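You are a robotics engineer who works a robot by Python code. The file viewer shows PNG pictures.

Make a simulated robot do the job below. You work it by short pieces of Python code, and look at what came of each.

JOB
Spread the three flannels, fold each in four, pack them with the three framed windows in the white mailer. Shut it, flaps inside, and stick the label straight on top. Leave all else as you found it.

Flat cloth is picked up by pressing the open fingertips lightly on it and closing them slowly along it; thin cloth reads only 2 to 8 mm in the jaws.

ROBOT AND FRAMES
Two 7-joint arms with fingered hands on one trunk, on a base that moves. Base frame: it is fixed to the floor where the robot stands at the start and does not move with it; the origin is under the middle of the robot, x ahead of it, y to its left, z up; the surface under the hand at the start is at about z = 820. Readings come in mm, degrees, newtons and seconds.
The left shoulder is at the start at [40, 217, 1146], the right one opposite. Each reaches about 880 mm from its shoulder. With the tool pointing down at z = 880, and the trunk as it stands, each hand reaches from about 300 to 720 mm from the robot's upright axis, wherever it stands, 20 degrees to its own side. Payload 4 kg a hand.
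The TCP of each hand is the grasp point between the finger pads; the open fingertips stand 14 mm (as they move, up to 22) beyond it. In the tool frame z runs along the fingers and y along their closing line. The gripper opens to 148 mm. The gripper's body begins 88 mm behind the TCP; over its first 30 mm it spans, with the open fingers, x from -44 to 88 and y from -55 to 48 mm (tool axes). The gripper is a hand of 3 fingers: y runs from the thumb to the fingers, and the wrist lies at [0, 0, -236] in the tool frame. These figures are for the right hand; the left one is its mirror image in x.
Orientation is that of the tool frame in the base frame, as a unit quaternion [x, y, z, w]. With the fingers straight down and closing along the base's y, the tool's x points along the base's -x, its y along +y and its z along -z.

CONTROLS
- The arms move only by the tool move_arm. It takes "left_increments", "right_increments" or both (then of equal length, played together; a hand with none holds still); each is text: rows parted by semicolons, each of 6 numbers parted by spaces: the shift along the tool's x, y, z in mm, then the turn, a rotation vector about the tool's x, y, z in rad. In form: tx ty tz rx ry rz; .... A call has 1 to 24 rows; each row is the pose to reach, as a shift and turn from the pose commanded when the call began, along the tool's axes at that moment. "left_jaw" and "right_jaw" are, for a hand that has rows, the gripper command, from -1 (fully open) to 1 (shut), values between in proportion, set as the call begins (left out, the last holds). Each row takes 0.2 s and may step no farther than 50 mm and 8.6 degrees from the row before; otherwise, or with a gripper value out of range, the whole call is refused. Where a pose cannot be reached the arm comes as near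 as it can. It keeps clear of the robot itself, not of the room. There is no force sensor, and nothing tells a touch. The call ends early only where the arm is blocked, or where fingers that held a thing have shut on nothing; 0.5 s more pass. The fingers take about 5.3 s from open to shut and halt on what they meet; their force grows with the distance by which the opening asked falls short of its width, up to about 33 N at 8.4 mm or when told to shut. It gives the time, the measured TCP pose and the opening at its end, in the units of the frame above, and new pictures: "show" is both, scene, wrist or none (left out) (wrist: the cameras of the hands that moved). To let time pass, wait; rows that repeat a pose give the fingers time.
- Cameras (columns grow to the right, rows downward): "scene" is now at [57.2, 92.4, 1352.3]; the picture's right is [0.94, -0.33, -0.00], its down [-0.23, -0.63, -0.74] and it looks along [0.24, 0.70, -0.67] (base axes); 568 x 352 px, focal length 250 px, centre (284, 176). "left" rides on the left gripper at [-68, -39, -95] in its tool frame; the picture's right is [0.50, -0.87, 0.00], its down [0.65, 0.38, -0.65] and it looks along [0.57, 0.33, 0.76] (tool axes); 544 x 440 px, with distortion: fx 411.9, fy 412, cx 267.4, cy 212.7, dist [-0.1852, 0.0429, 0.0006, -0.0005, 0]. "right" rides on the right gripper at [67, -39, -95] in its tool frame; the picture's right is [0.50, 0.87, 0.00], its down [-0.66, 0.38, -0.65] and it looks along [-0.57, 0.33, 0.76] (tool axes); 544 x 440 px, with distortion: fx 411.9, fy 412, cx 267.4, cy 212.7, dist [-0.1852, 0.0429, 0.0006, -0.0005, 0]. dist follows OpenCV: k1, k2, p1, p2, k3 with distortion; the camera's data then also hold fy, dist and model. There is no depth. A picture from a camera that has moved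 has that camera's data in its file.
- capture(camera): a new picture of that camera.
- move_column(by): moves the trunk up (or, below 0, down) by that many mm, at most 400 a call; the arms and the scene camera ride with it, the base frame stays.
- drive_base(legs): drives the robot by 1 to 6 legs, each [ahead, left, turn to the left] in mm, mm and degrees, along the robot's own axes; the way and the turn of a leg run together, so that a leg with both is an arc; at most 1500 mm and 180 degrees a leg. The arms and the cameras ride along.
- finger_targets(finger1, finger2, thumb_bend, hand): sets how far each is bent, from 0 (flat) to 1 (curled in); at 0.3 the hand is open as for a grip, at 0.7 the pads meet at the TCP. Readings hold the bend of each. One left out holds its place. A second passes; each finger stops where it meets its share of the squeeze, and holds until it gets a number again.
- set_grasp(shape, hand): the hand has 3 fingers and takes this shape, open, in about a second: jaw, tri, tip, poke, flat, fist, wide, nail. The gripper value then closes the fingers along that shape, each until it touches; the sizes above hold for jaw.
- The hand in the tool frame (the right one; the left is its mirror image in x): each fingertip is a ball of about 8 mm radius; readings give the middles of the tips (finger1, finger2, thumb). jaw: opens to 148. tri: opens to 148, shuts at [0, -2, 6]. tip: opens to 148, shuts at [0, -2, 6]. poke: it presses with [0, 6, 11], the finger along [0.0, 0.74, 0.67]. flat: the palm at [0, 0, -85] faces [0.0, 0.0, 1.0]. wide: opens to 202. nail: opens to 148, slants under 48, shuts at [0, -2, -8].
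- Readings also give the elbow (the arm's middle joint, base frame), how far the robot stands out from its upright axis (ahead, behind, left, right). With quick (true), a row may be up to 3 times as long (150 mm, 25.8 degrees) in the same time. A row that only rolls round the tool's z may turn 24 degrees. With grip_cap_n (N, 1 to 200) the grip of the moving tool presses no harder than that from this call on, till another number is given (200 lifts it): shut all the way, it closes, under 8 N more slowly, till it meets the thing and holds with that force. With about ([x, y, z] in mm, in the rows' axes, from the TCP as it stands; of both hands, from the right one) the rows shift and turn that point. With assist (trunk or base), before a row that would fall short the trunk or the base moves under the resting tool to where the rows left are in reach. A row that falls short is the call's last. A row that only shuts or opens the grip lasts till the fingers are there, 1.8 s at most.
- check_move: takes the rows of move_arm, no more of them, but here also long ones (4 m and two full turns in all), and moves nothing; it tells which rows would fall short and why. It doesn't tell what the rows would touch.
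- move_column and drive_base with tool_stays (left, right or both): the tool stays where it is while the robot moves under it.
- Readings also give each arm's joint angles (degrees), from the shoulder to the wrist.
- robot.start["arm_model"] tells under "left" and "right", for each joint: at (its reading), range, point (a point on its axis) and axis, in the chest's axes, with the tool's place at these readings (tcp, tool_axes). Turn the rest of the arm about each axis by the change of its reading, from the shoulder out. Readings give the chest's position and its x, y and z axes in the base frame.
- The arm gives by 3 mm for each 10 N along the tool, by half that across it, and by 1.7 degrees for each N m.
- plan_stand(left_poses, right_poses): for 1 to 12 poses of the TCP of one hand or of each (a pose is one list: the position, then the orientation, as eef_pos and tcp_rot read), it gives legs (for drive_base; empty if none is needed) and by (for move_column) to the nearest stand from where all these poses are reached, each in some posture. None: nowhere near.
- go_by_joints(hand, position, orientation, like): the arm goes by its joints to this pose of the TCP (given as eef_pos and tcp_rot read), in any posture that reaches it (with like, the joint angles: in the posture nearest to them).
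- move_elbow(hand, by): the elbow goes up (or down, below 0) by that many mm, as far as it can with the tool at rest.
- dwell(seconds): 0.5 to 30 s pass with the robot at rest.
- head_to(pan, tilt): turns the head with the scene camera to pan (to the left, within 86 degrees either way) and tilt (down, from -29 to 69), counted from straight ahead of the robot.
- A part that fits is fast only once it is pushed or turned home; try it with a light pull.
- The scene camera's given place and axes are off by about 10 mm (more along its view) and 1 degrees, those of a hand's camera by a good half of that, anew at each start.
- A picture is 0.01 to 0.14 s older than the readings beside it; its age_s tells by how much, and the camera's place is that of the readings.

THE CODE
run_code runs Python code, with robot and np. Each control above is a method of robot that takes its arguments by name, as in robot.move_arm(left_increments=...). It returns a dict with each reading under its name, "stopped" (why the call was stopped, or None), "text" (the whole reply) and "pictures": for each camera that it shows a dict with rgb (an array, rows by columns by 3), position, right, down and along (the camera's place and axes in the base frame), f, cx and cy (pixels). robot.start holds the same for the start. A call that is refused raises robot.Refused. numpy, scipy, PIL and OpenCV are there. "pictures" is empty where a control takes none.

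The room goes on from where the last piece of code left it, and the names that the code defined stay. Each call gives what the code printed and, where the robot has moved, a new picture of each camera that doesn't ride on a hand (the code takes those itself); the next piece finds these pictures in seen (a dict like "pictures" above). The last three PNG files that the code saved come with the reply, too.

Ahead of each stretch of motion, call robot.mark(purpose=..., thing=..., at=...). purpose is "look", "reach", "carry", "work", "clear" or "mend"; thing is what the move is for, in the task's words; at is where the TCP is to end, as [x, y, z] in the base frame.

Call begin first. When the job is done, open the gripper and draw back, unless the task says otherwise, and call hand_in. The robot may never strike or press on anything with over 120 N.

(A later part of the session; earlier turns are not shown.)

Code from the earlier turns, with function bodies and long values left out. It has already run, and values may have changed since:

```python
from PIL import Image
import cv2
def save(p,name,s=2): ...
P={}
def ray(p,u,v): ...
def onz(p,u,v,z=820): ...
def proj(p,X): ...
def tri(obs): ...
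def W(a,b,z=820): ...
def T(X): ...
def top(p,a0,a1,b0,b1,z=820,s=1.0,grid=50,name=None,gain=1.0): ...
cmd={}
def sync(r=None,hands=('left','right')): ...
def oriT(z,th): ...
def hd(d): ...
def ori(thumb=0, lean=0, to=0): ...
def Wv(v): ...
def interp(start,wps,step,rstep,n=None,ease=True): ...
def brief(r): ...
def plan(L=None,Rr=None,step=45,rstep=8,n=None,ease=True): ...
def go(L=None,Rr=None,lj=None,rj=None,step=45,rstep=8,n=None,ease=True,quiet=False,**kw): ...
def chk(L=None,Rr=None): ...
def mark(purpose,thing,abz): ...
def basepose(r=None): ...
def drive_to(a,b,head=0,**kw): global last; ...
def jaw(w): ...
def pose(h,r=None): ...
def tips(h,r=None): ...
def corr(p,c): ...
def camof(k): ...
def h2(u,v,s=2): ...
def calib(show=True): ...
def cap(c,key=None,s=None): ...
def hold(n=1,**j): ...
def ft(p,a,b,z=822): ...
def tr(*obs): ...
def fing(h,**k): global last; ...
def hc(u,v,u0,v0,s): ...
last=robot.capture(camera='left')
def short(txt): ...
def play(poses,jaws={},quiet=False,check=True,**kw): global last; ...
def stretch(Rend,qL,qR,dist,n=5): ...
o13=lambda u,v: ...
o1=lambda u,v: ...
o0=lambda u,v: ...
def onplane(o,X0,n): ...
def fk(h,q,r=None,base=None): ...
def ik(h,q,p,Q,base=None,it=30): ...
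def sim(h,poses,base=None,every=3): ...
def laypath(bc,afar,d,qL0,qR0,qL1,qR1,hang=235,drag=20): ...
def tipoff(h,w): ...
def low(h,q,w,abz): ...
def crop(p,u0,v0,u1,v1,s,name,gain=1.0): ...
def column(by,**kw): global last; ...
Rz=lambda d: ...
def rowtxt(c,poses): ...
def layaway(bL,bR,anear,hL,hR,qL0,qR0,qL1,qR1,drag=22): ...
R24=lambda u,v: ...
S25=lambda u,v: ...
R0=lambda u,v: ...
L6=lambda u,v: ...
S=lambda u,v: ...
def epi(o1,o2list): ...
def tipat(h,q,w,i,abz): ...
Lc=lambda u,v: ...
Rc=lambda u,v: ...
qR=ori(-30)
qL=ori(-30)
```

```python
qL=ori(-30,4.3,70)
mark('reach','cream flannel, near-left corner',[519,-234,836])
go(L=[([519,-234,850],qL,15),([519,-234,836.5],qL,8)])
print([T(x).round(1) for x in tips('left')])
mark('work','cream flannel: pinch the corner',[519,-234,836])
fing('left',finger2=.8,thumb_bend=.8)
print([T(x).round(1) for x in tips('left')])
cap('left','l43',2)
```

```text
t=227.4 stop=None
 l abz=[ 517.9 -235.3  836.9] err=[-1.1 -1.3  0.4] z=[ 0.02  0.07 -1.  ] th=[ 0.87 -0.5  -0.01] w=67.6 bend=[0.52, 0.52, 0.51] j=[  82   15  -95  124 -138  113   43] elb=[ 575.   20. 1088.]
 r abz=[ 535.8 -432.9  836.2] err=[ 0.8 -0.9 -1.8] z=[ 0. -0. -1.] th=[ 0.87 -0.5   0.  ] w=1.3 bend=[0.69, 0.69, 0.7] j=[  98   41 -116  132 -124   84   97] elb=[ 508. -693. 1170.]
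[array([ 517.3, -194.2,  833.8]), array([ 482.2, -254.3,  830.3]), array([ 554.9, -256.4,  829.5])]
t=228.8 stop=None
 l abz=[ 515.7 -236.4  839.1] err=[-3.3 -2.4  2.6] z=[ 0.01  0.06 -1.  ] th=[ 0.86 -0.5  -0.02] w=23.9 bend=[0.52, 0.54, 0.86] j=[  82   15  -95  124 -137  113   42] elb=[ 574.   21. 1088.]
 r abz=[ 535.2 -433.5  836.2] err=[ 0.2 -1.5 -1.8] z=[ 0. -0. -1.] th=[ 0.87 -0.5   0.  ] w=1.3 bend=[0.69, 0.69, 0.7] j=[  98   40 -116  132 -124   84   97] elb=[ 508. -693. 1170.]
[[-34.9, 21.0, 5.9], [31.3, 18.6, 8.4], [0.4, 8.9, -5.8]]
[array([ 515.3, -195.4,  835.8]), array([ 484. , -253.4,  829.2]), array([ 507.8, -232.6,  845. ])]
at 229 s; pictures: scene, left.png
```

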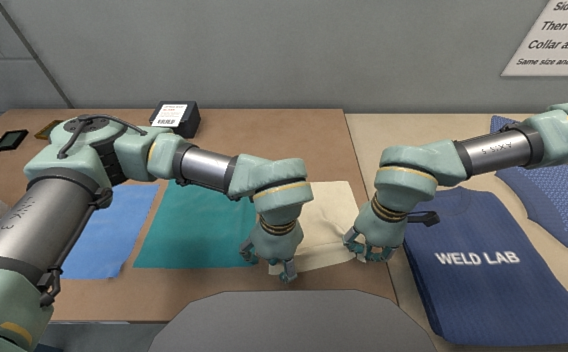

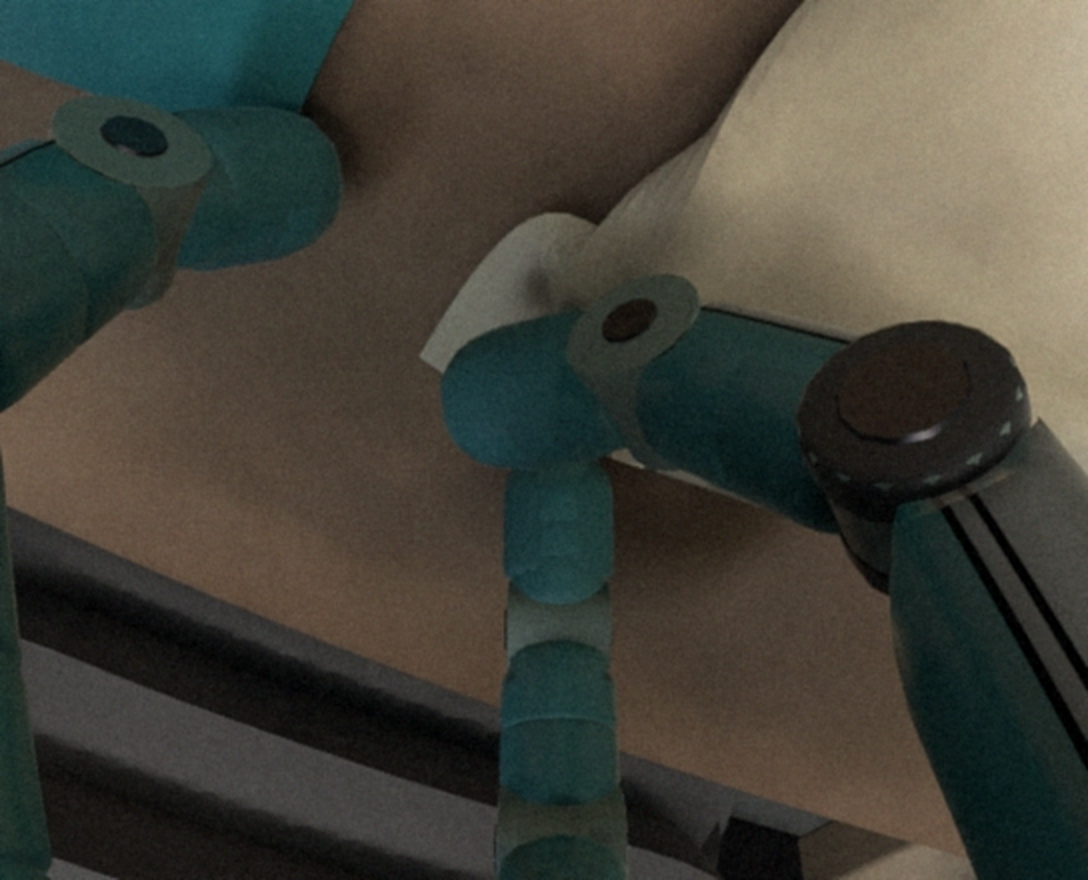

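```python
mark('mend','cream flannel, near-left corner',[512,-240,862])
qL=ori(-45)
go(L=[([517,-236,852],cmd['left'][1],12),([512,-240,862],qL,12)],n=3,quiet=True)
hold(2,lj=jaw(72))
cap('left','l44',2)
im=top(P['l44'],460,600,-320,-180,z=822,s=6,grid=10,name='c1.png',gain=1.8)
```

```text
t=231.5 stop=None
 l abz=[ 510.9 -240.7  861.5] err=[-1.1 -0.7 -0.5] z=[-0. -0. -1.] th=[ 0.7  -0.71 -0.  ] w=72.0 bend=[0.51, 0.51, 0.5] j=[  84   16  -93  126 -132  109   30] elb=[ 575.   31. 1105.]
 r abz=[ 535.9 -433.   836.2] err=[ 0.9 -1.  -1.8] z=[ 0. -0. -1.] th=[ 0.87 -0.5   0.  ] w=1.3 bend=[0.69, 0.69, 0.7] j=[  98   41 -116  132 -124   84   97] elb=[ 508. -693. 1170.]
at 232 s; pictures: scene, left.png, c1.png
```

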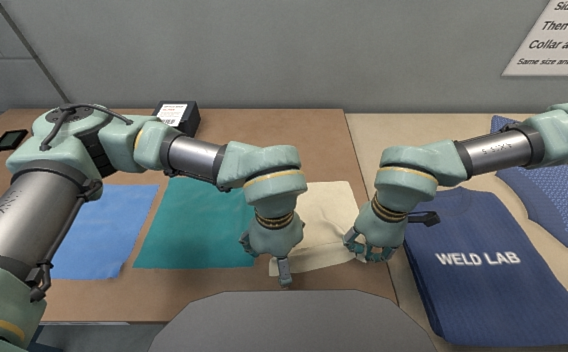

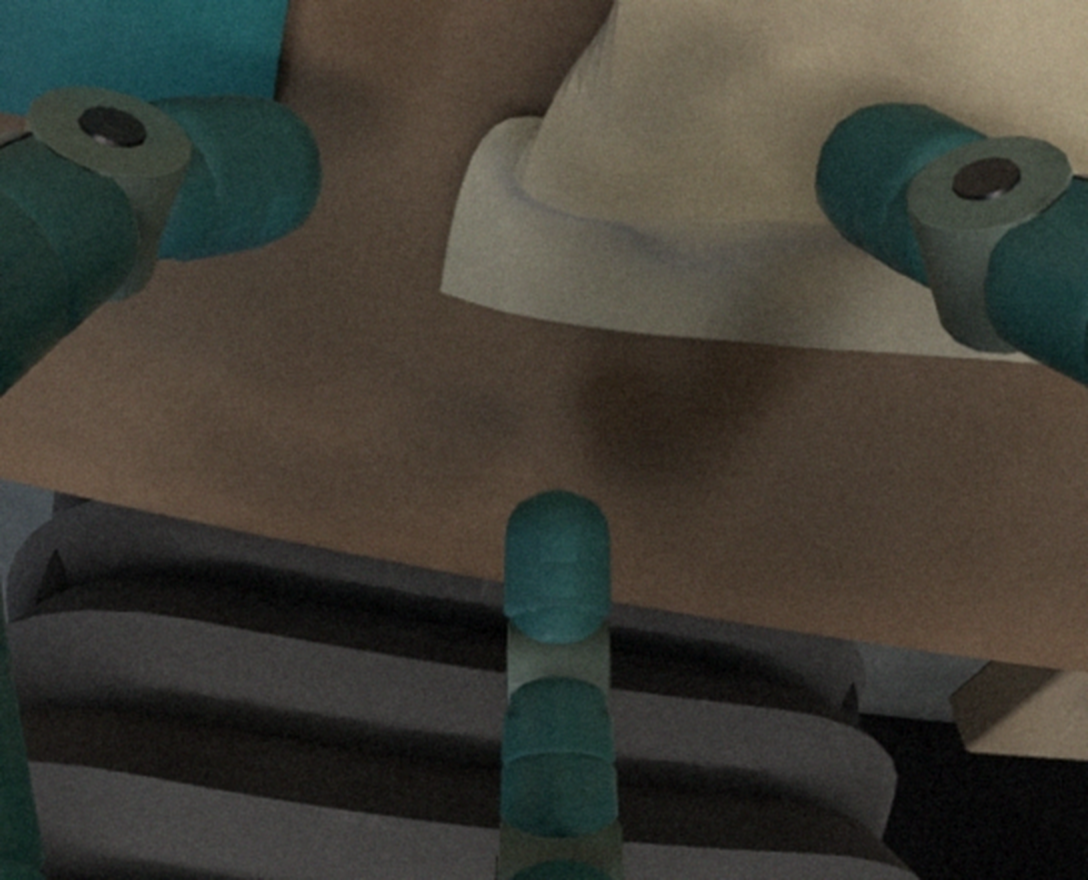

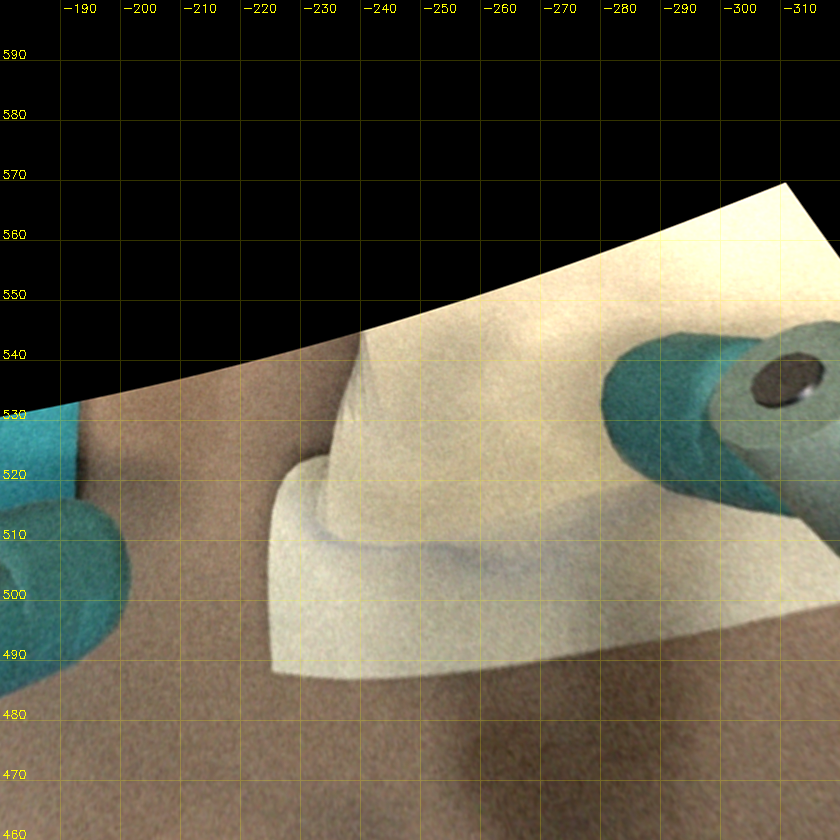

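```python
for uv in ((780,735),(838,700),(790,785),(960,730),(975,750),(975,815)):
    print(uv,T(onz(P['l42'],*h2(*uv),820)).round())
p=cap('scene','s47')
top(p,640,800,-490,-330,z=822,s=5,grid=20,name='c1.png')
for base in (None,):
    for q,pt in ((ori(0),[738,-412,836]),(ori(0,5,0),[738,-412,836]),(ori(0,8,0),[738,-412,836])):
        sim('left',plan(L=[([620,-300,900],None),(pt,q)])['left'],every=100)
print(last['stands out'],basepose())
```

```text
(780, 735) [ 377. -410.  820.]
(838, 700) [ 404. -412.  820.]
(790, 785) [ 347. -444.  820.]
(960, 730) [ 408. -474.  820.]
(975, 750) [ 400. -494.  820.]
(975, 815) [ 356. -553.  820.]
l 0 [ 530. -250.  868.] q [  85   16  -93  121 -130  108   26] e0 elb [ 576.   25. 1113.] wr [ 530. -250. 1104.]
l 9 [ 738. -412.  836.] q [  82  -23  -90   26 -127  102   18] e4 elb [ 539. -217. 1100.] wr [ 740. -409. 1071.]
l 0 [ 530. -250.  868.] q [  85   16  -93  121 -130  108   26] e0 elb [ 577.   25. 1113.] wr [ 530. -250. 1104.]
l 9 [ 738. -412.  836.] q [  82  -18  -90   41 -132  100   29] e0 elb [ 552. -188. 1095.] wr [ 717. -412. 1071.]
l 0 [ 530. -250.  868.] q [  85   16  -93  121 -130  108   26] e0 elb [ 577.   25. 1113.] wr [ 530. -250. 1104.]
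l 9 [ 738. -412.  836.] q [  81  -16  -90   47 -136   99   34] e0 elb [ 556. -177. 1092.] wr [ 705. -412. 1069.]
[470.0, 280.0, 350.0, 510.0] (array([ 176.76777417, -256.06406232]), -0.1999999999999993)
at 232 s; pictures: c1.png
```

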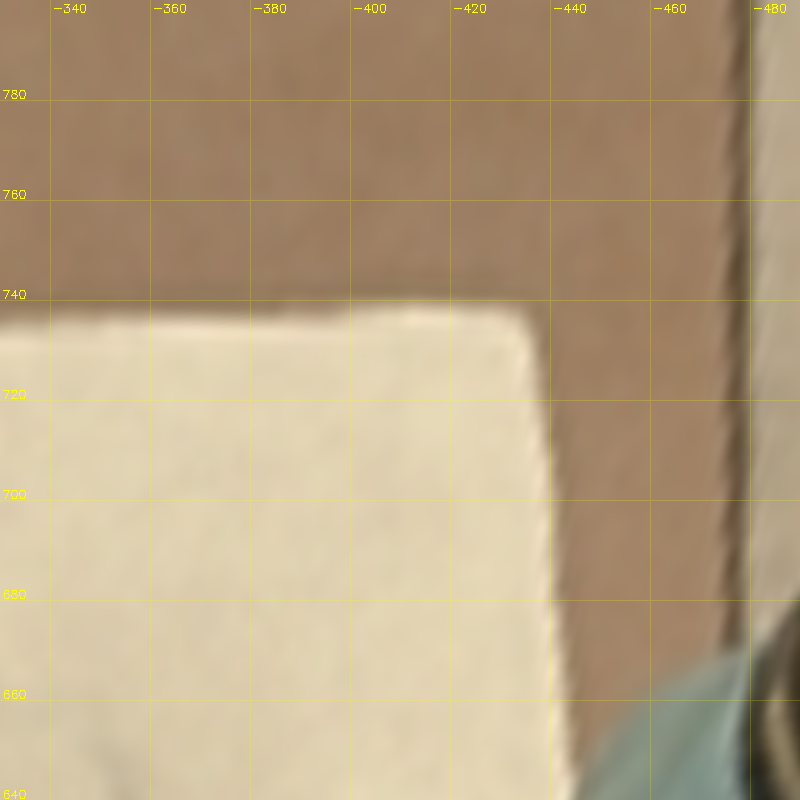

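```python
qL=ori(0,4,0)
mark('reach','cream flannel, far-right corner',[742,-409,858])
go(L=[([560,-262,885],None),([680,-340,885],ori(-10,4,0)),([742,-409,858],qL)],lj=jaw(75))
print([T(x).round(1) for x in tips('left')])
cap('left','l45',2)
im=top(P['l45'],660,800,-480,-340,z=822,s=6,grid=10,name='c1.png',gain=1.5)
```

```text
t=234.5 stop=None
 l abz=[ 741.5 -409.9  856.7] err=[-0.5 -0.9 -1.3] z=[ 0.07 -0.   -1.  ] th=[ 1.   -0.    0.07] w=74.6 bend=[0.5, 0.5, 0.5] j=[  85  -18  -90   41 -130  103   28] elb=[ 554. -184. 1111.]
 r abz=[ 535.8 -433.1  836.2] err=[ 0.8 -1.1 -1.8] z=[ 0. -0. -1.] th=[ 0.87 -0.5   0.  ] w=1.3 bend=[0.69, 0.69, 0.7] j=[  98   40 -116  132 -124   84   97] elb=[ 509. -692. 1170.]
[array([ 719. , -371. ,  848.6]), array([ 719.5, -449.1,  849.3]), array([ 787. , -409.7,  853.4])]
at 235 s; pictures: scene, left.png, c1.png
```

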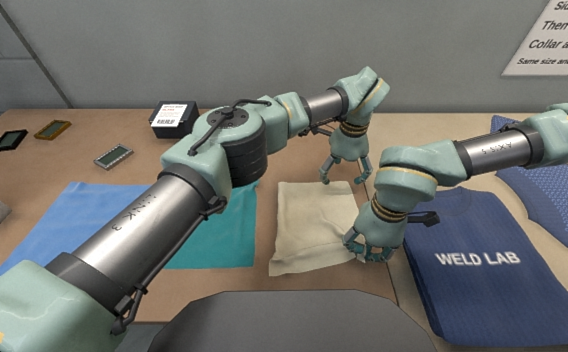

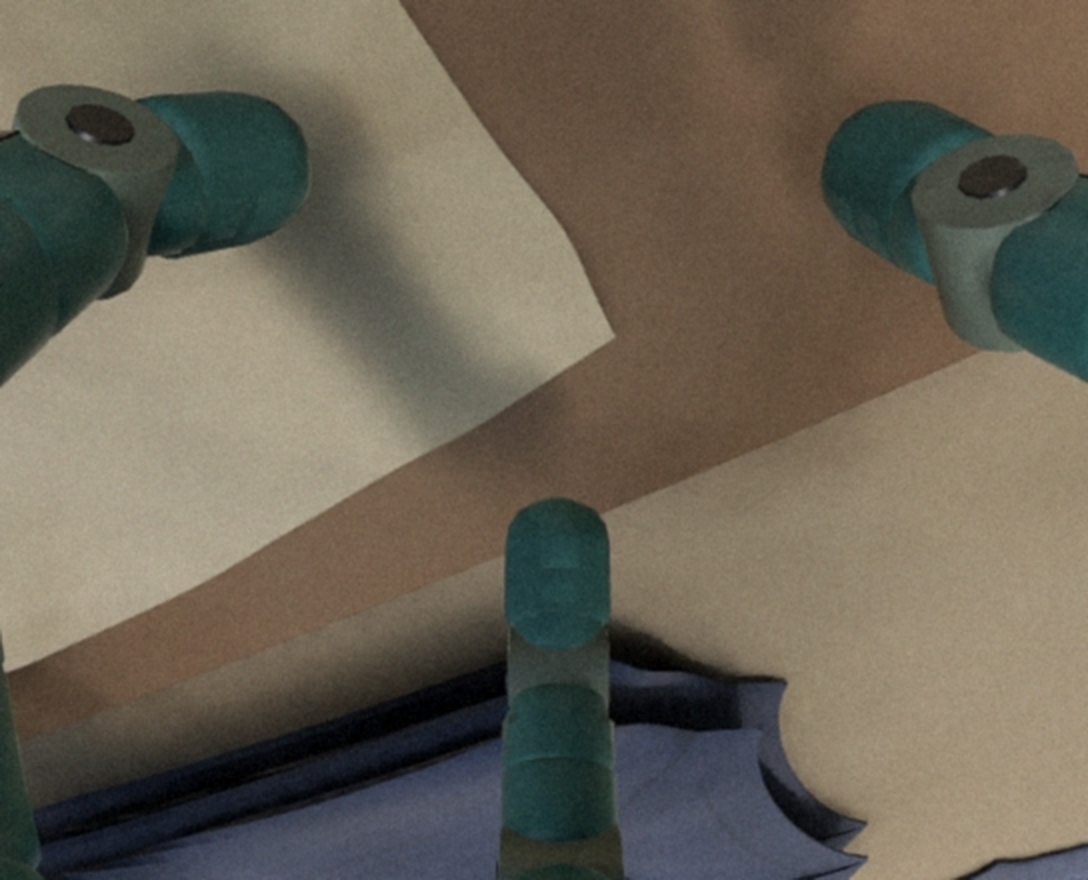

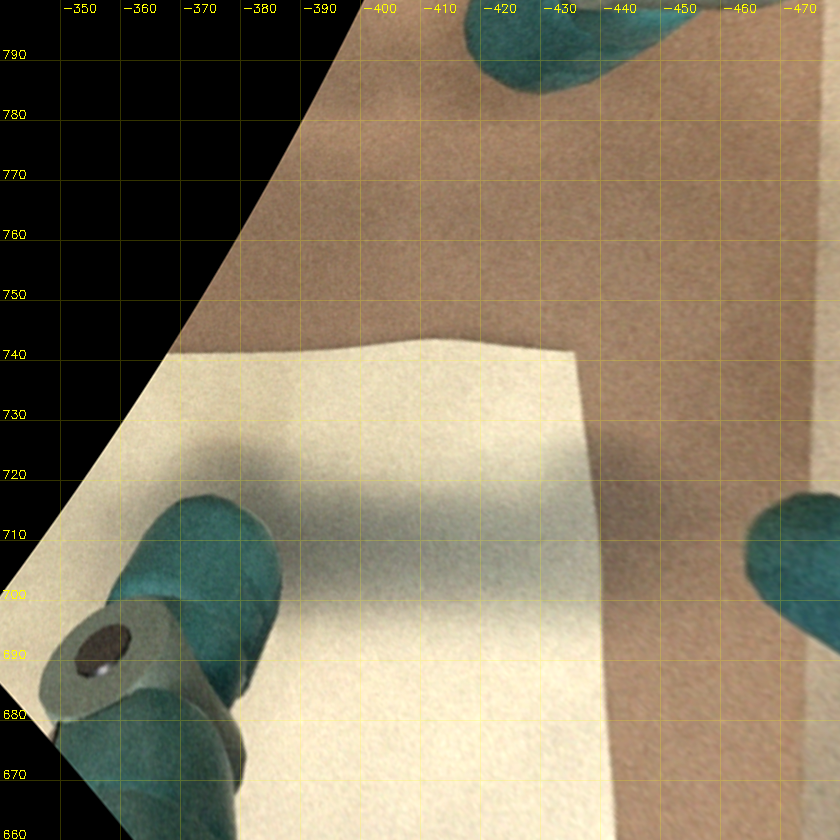

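```python
mark('reach','cream flannel, far-right corner',[743,-407,836.5])
go(L=[([743,-407,836.5],qL,10)])
print([T(x).round(1) for x in tips('left')])
mark('work','cream flannel: pinch the corner',[743,-407,836.5])
fing('left',finger1=.8,finger2=.8)
print([T(x).round(1) for x in tips('left')])
cap('left','l46',2)
```

```text
t=235.6 stop=None
 l abz=[ 742.2 -408.   836.9] err=[-0.8 -1.   0.4] z=[ 0.06 -0.   -1.  ] th=[ 1.   -0.    0.06] w=74.6 bend=[0.5, 0.5, 0.5] j=[  83  -18  -91   40 -130  101   28] elb=[ 553. -185. 1099.]
 r abz=[ 535.8 -433.2  836.2] err=[ 0.8 -1.2 -1.8] z=[ 0. -0. -1.] th=[ 0.87 -0.5   0.  ] w=1.3 bend=[0.69, 0.69, 0.7] j=[  98   40 -116  132 -124   84   97] elb=[ 508. -693. 1170.]
[array([ 719.7, -369.1,  828.9]), array([ 719.3, -448.3,  828.9]), array([ 787.6, -407.8,  833.5])]
t=237.8 stop=None
 l abz=[ 741.9 -407.3  836.9] err=[-1.1 -0.3  0.4] z=[ 0.07 -0.   -1.  ] th=[ 1.   -0.    0.07] w=25.5 bend=[0.81, 0.74, 0.41] j=[  83  -18  -91   41 -130  101   28] elb=[ 554. -183. 1099.]
 r abz=[ 536.  -433.3  836.1] err=[ 1.  -1.3 -1.9] z=[ 0. -0. -1.] th=[ 0.87 -0.5   0.  ] w=1.3 bend=[0.69, 0.69, 0.7] j=[  98   40 -116  132 -124   84   97] elb=[ 509. -692. 1170.]
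[[6.4, -9.5, -11.2], [-0.4, 3.1, -1.9], [-0.2, -45.1, 6.3]]
[array([ 750.7, -413.7,  848.7]), array([ 738.7, -406.9,  838.6]), array([ 787.3, -407.2,  833.6])]
at 238 s; pictures: scene, left.png
```

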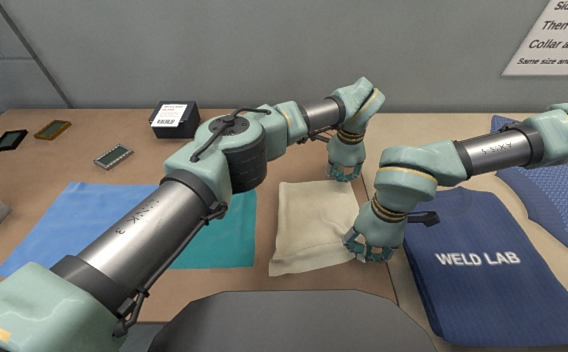

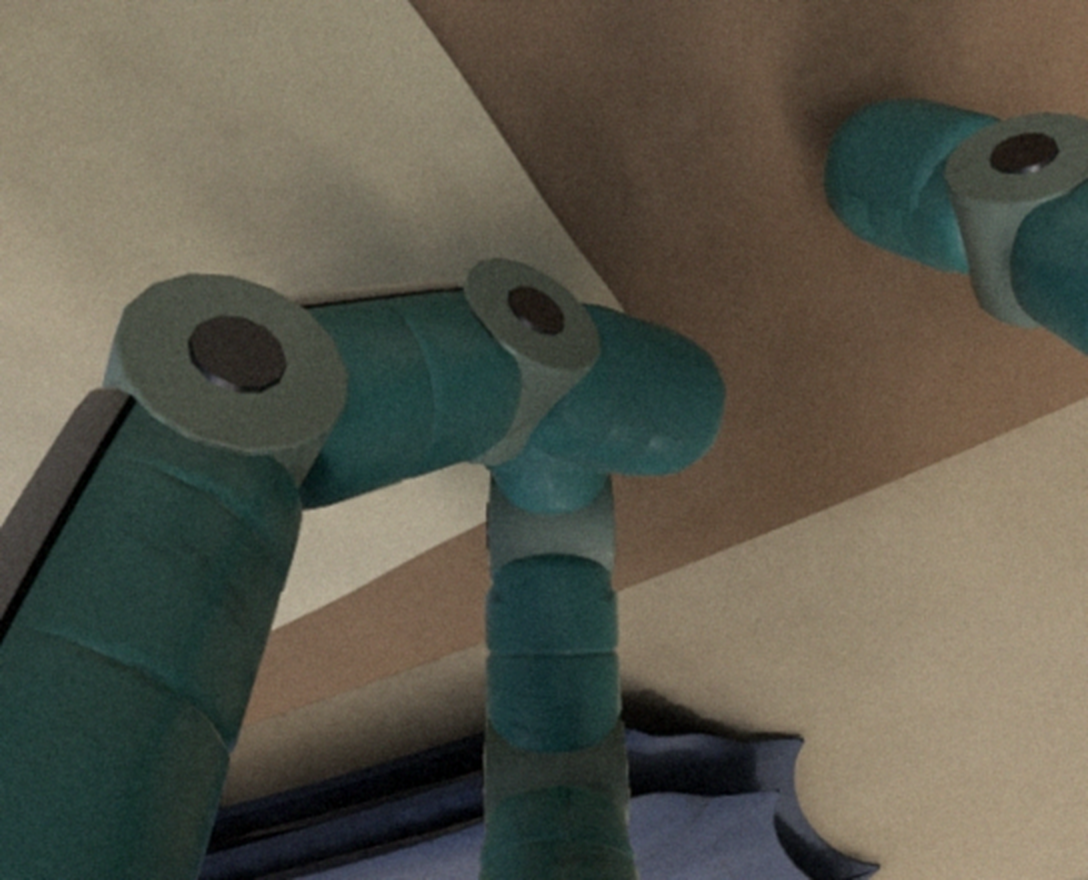

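```python
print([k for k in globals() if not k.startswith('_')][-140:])
print(list(P.keys()))
```

```text
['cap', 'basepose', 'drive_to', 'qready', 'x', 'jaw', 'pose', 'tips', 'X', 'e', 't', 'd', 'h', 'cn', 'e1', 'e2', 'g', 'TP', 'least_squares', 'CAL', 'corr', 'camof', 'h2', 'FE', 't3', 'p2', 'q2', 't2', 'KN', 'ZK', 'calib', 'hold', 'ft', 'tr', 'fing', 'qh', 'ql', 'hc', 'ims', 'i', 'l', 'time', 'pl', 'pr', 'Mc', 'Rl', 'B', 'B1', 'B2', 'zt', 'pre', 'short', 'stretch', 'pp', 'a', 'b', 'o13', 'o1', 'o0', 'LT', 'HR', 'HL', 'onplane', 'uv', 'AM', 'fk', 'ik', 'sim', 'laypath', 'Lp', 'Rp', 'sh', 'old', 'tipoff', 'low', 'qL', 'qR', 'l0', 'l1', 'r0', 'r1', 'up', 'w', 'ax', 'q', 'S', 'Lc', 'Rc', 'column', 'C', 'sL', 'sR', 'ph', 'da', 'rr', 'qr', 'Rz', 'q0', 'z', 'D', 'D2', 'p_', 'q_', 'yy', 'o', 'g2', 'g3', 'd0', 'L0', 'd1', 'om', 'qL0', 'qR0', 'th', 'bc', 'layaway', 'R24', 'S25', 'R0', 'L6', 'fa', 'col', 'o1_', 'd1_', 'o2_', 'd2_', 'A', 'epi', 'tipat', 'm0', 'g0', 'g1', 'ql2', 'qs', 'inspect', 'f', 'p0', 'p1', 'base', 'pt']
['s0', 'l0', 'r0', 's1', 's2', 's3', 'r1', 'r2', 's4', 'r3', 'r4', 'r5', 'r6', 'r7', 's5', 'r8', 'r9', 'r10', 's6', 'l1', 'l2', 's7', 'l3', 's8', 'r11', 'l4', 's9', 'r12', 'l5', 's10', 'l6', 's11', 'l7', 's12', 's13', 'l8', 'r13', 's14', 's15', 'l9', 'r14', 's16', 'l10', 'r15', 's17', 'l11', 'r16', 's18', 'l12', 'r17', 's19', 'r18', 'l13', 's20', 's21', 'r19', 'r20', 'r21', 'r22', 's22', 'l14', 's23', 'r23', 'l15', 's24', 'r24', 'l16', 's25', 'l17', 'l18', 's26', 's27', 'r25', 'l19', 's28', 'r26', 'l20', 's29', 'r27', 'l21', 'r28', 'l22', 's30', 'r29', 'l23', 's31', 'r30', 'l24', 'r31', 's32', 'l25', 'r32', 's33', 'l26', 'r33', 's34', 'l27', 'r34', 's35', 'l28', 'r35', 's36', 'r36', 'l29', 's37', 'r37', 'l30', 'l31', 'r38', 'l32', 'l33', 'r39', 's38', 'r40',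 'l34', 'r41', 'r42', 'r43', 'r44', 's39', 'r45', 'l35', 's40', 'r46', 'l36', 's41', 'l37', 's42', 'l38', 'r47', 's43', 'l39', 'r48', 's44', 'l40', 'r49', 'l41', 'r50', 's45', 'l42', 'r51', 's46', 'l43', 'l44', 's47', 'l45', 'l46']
at 238 s; pictures: none, as the robot has not moved
```

```python
def montage(keys,name,cols=5,s=.55,gain=1.4):
    ims=[]
    for k in keys:
        im=cv2.resize(np.clip(P[k]['rgb']*gain,0,255).astype(np.uint8),None,fx=s,fy=s,interpolation=cv2.INTER_AREA)
        cv2.putText(im,k+' z%.0f'%P[k]['position'][2],(4,14),0,.5,(255,255,0),1); ims.append(im)
    while len(ims)%cols: ims.append(ims[0]*0)
    Image.fromarray(np.vstack([np.hstack(ims[i:i+cols]) for i in range(0,len(ims),cols)])).save(name)
montage(['r%d'%i for i in range(25,48)],'c1.png')
montage(['l%d'%i for i in range(14,39)],'c2.png')
montage(['r%d'%i for i in range(1,25)],'c3.png')
```

```text
at 238 s; pictures: c1.png, c2.png, c3.png
```

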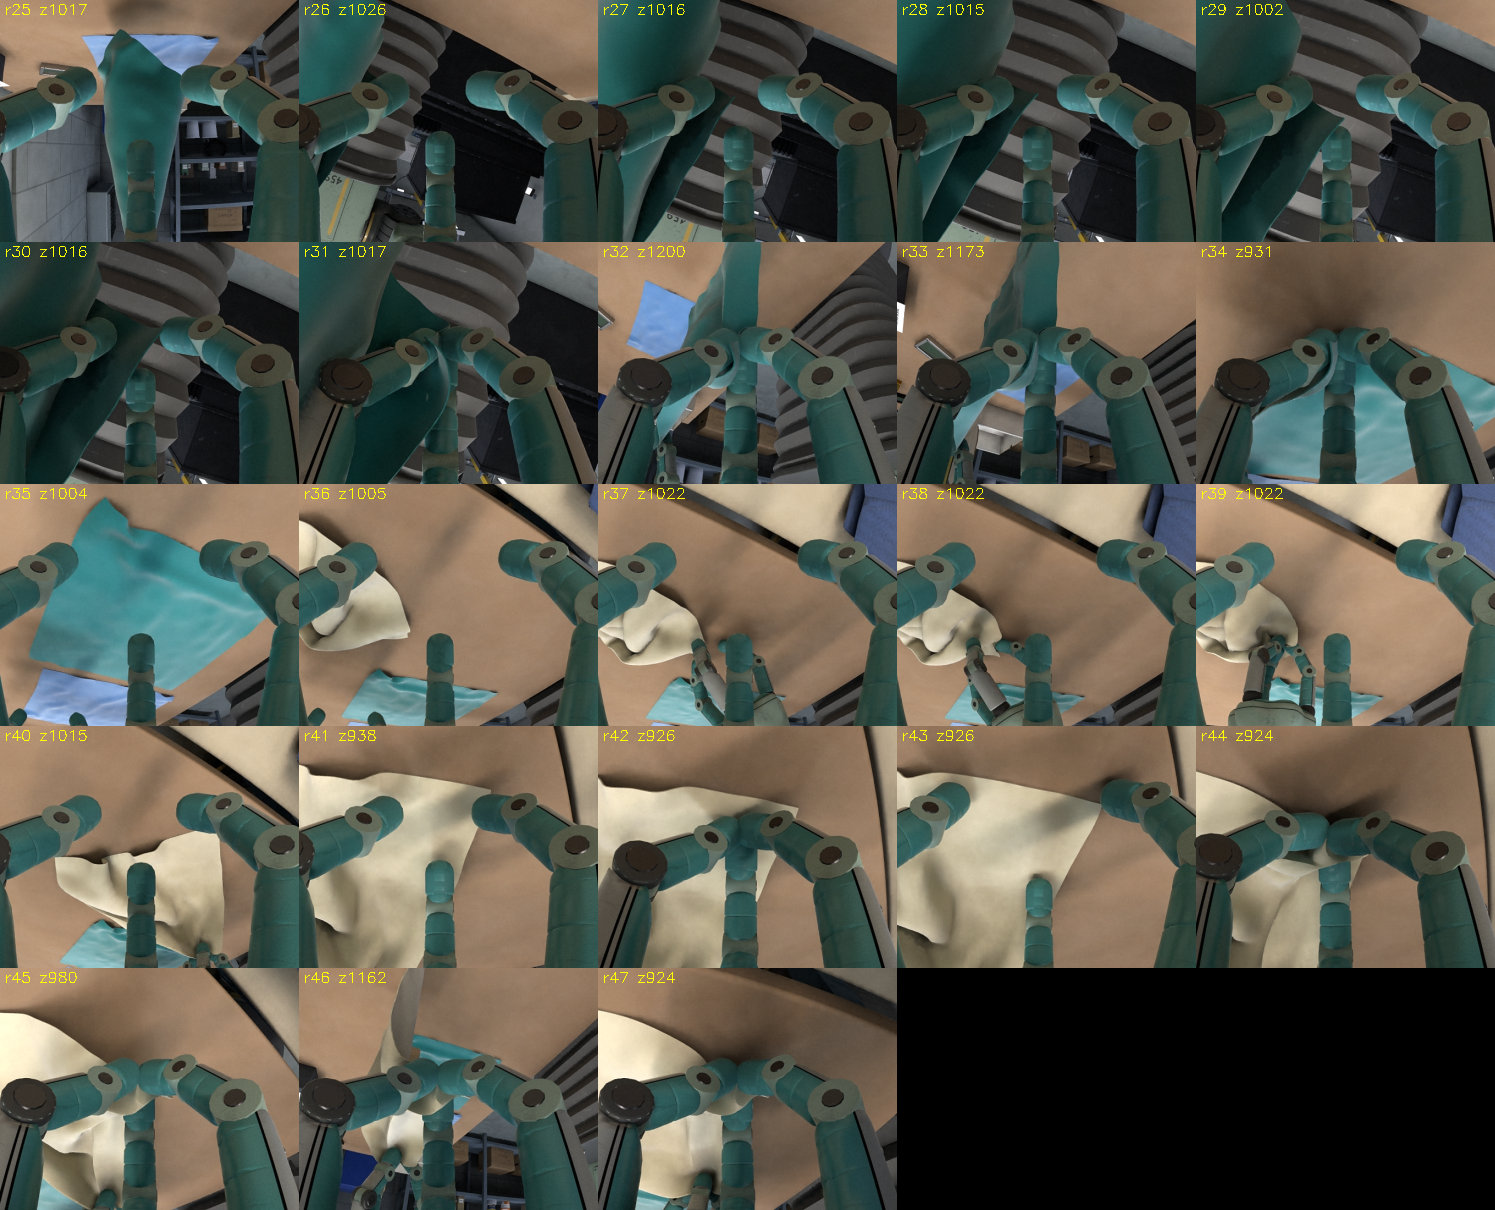

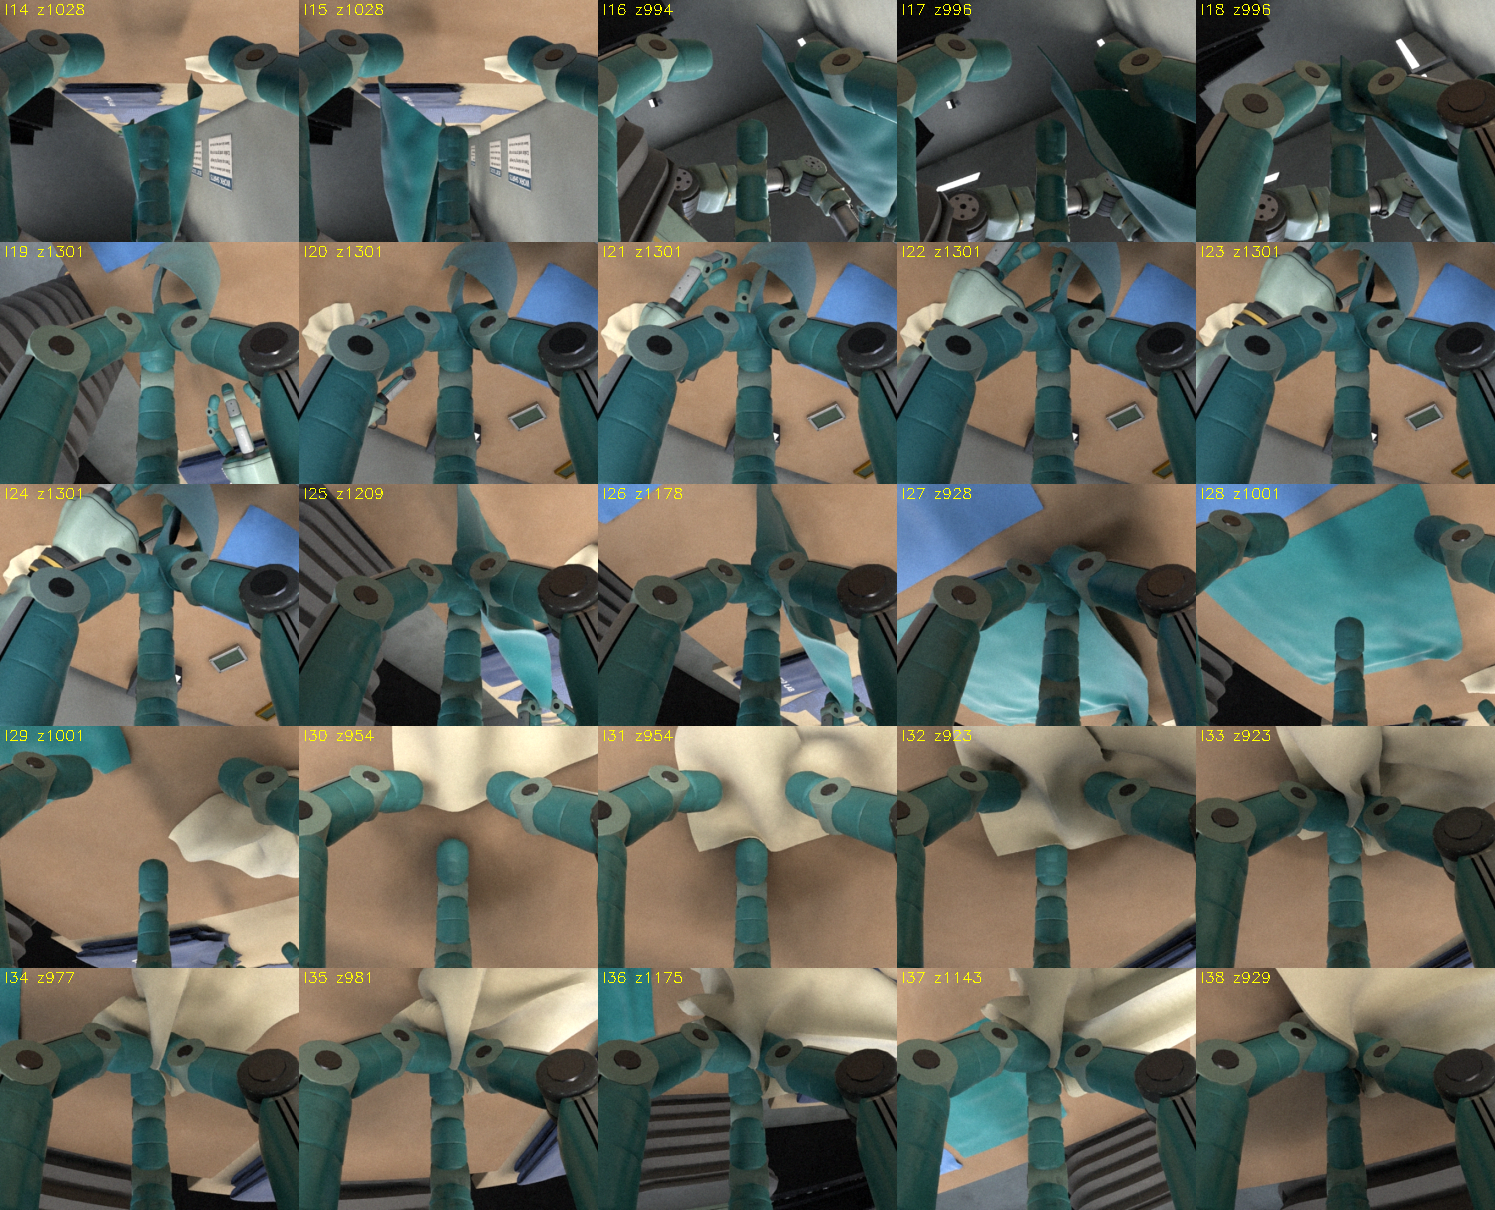

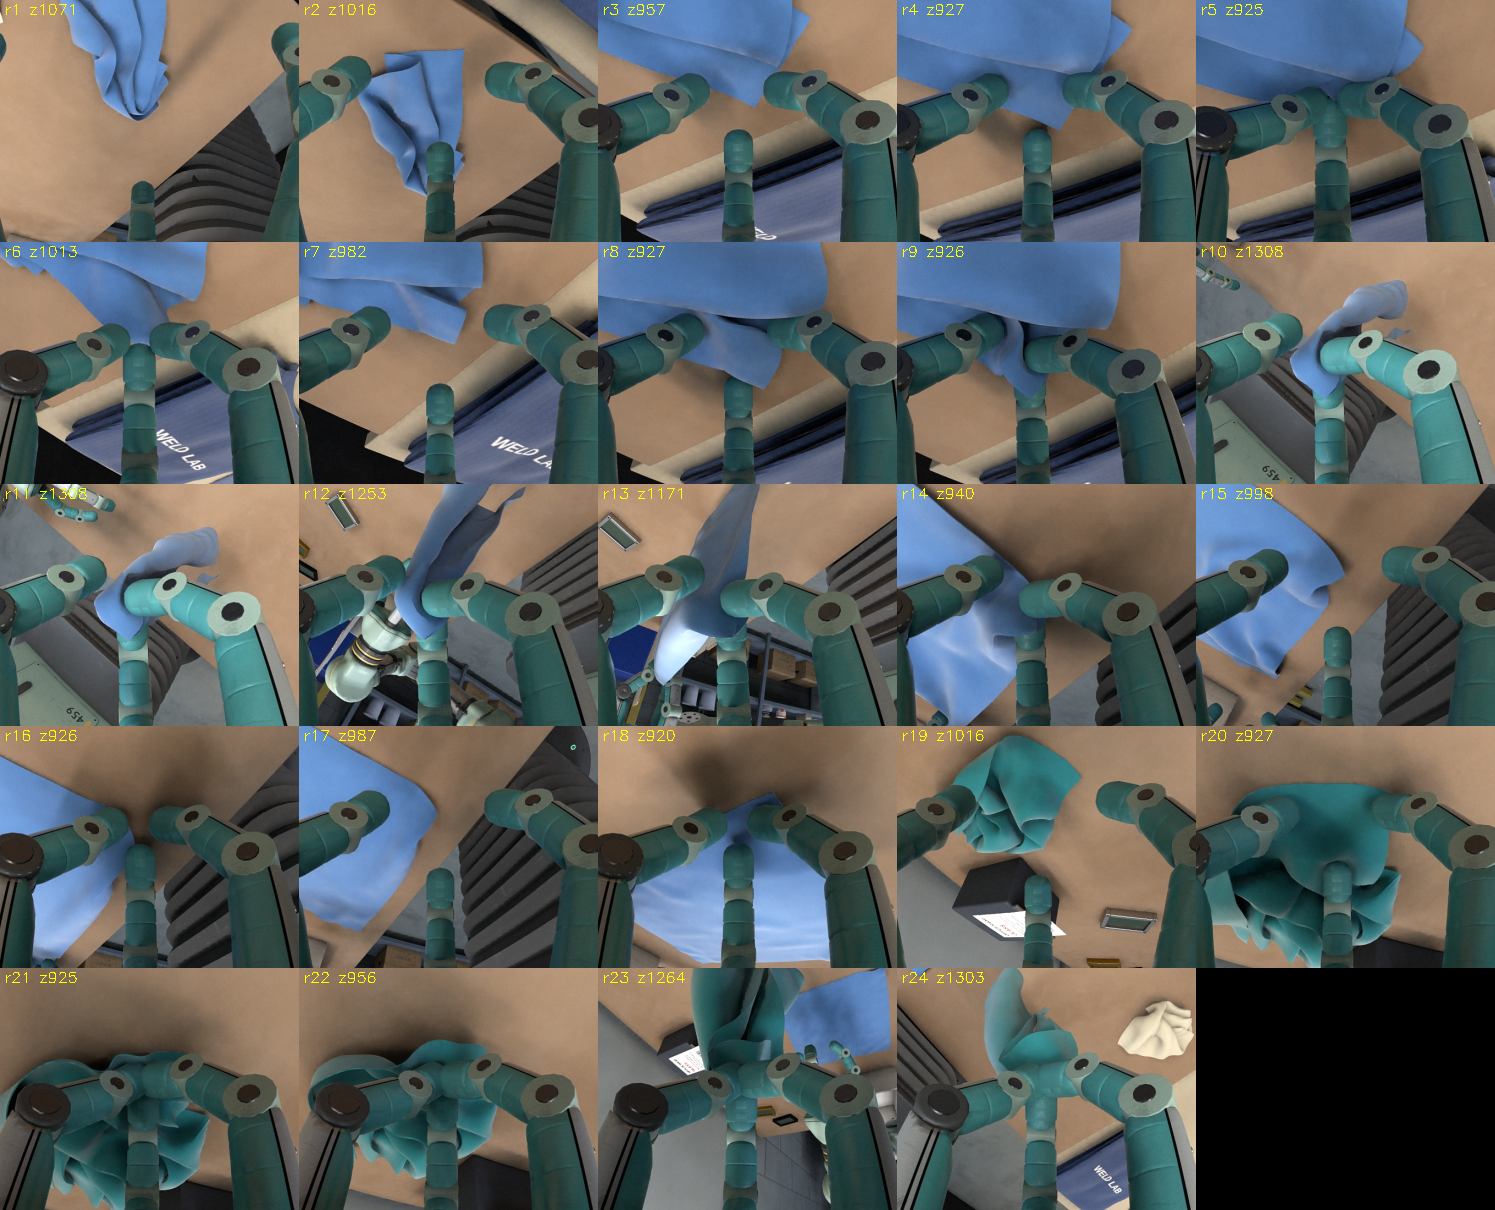

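```python
print(P['r51']['position'][2],P['r43']['position'][2],P['r44']['position'][2],P['r42']['position'][2])
qL=ori(-45)
mark('mend','cream flannel, far-right corner',[714,-407,852])
go(L=[([740,-407,854],None,12),([714,-407,854],qL,10)],rstep=12 if False else 8,lj=None,n=2,quiet=True) if False else None
go(L=[([738,-407,853],ori(-7,3,0))],n=1,quiet=True)
go(L=[([714,-407,853],qL)],lj=jaw(76),n=6)
print([T(x).round(1) for x in tips('left')])
cap('left','l47',2)
im=top(P['l47'],660,800,-480,-340,z=822,s=6,grid=10,name='c1.png',gain=1.5)
```

```text
927.6433155134573 926.1515589940286 924.1561497083259 925.7594491695404
t=240.9 stop=None
 l abz=[ 713.  -407.7  852.6] err=[-1.  -0.7 -0.4] z=[ 0.  0. -1.] th=[ 0.71 -0.71 -0.  ] w=75.9 bend=[0.5, 0.5, 0.49] j=[  85  -15  -93   48 -125  104  -13] elb=[ 559. -170. 1113.]
 r abz=[ 535.9 -433.2  836.1] err=[ 0.9 -1.2 -1.9] z=[ 0. -0. -1.] th=[ 0.87 -0.5   0.  ] w=1.3 bend=[0.69, 0.69, 0.7] j=[  98   40 -116  132 -124   84   98] elb=[ 509. -692. 1170.]
[array([ 725. , -363.1,  847.1]), array([ 668.5, -419.7,  847.1]), array([ 745.7, -440.4,  846.8])]
at 241 s; pictures: scene, left.png, c1.png
```

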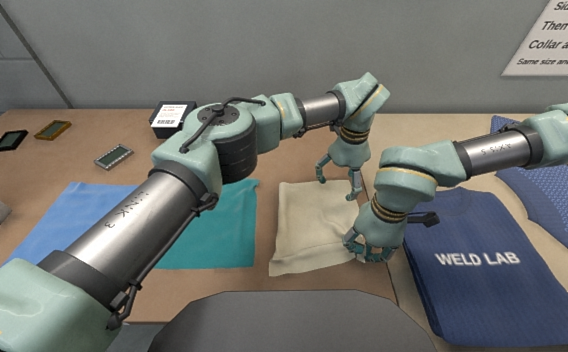

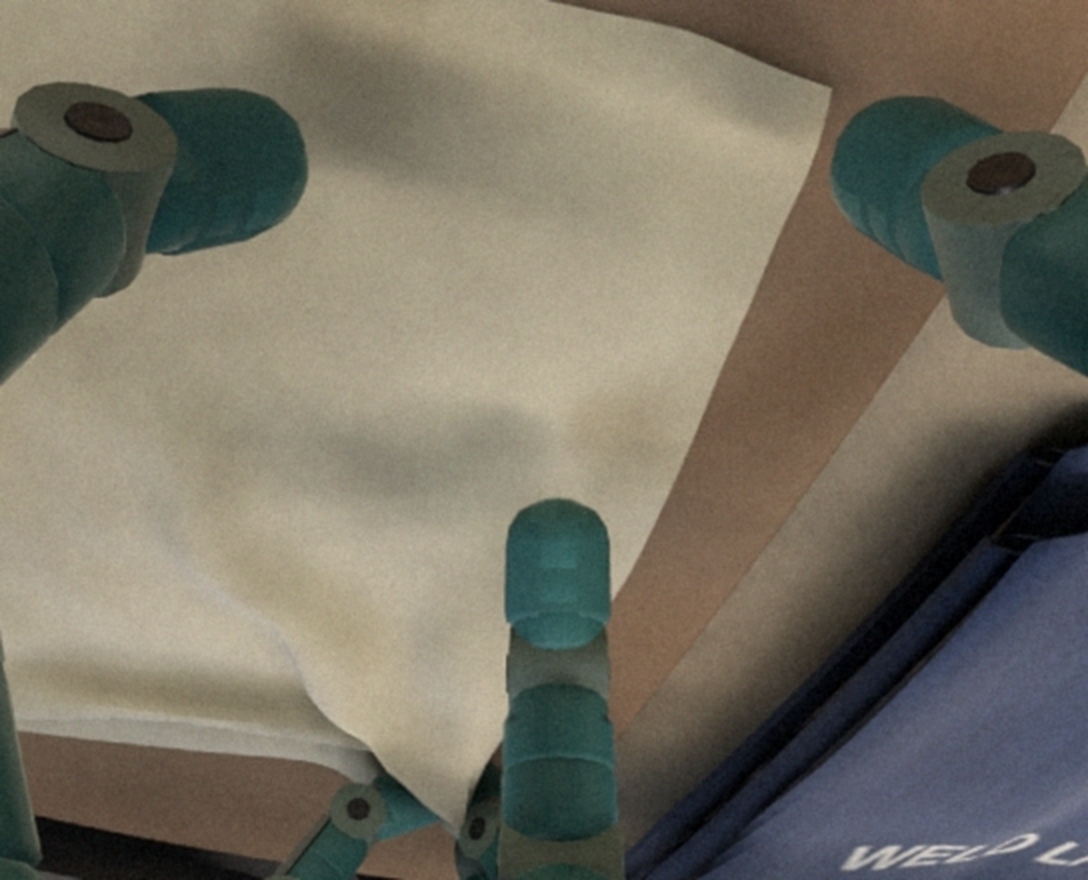

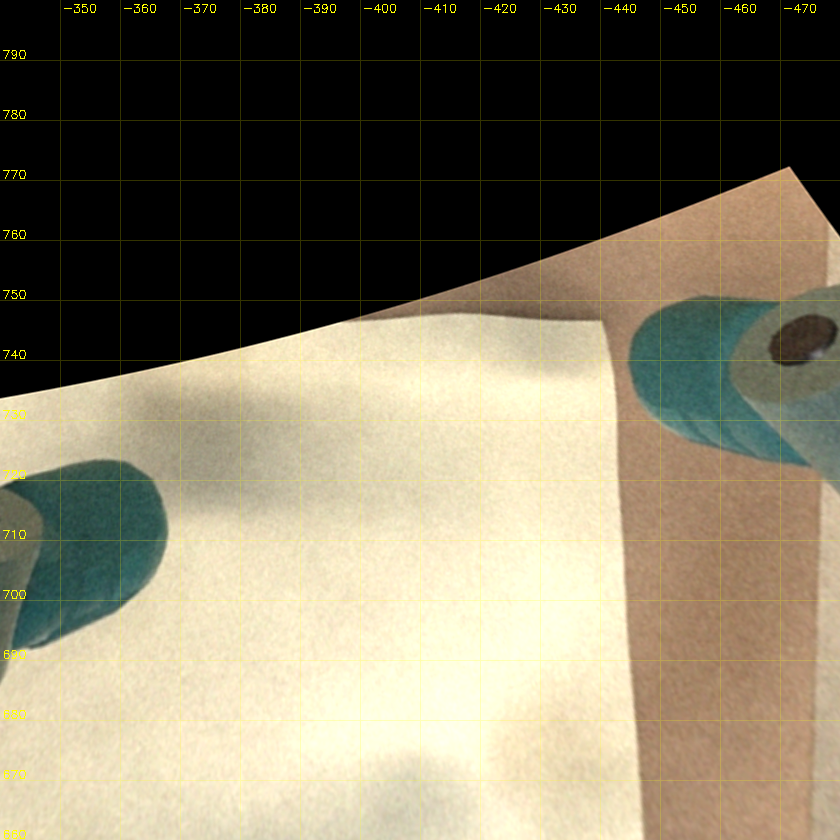

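```python
go(L=[([719.5,-411.5,833.2],qL,10)])
print([T(x).round(1) for x in tips('left')])
mark('work','cream flannel: pinch the corner',[719.5,-411.5,833])
hold(2,lj=1)
print([T(x).round(1) for x in tips('left')])
cap('left','l48',2)
```

```text
t=242.1 stop=None
 l abz=[ 718.2 -412.   835.5] err=[-1.3 -0.5  2.3] z=[-0.  0. -1.] th=[ 0.71 -0.71 -0.  ] w=76.4 bend=[0.49, 0.49, 0.49] j=[  83  -18  -93   42 -125  102  -16] elb=[ 553. -185. 1103.]
 r abz=[ 535.4 -433.1  836.2] err=[ 0.4 -1.1 -1.8] z=[ 0. -0. -1.] th=[ 0.87 -0.5   0.  ] w=1.3 bend=[0.69, 0.69, 0.7] j=[  98   40 -116  132 -125   84   97] elb=[ 509. -692. 1170.]
[array([ 729.2, -366.7,  828.8]), array([ 673.7, -424. ,  830.1]), array([ 750.9, -444.7,  829.6])]
t=246.5 stop=None
 l abz=[ 717.1 -412.7  831.8] err=[-2.4 -1.2 -1.4] z=[-0. -0. -1.] th=[ 0.71 -0.71 -0.  ] w=5.7 bend=[0.77, 0.72, 1.0] j=[  83  -18  -93   42 -125  101  -16] elb=[ 553. -184. 1101.]
 r abz=[ 537.4 -433.1  836.2] err=[ 2.4 -1.1 -1.8] z=[ 0. -0. -1.] th=[ 0.87 -0.5   0.  ] w=1.3 bend=[0.69, 0.69, 0.7] j=[  98   40 -116  132 -125   84   97] elb=[ 509. -692. 1171.]
[array([ 723.9, -415.4,  839.6]), array([ 709.3, -415.8,  834. ]), array([ 700.2, -395.3,  843.7])]
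at 247 s; pictures: scene, left.png
```

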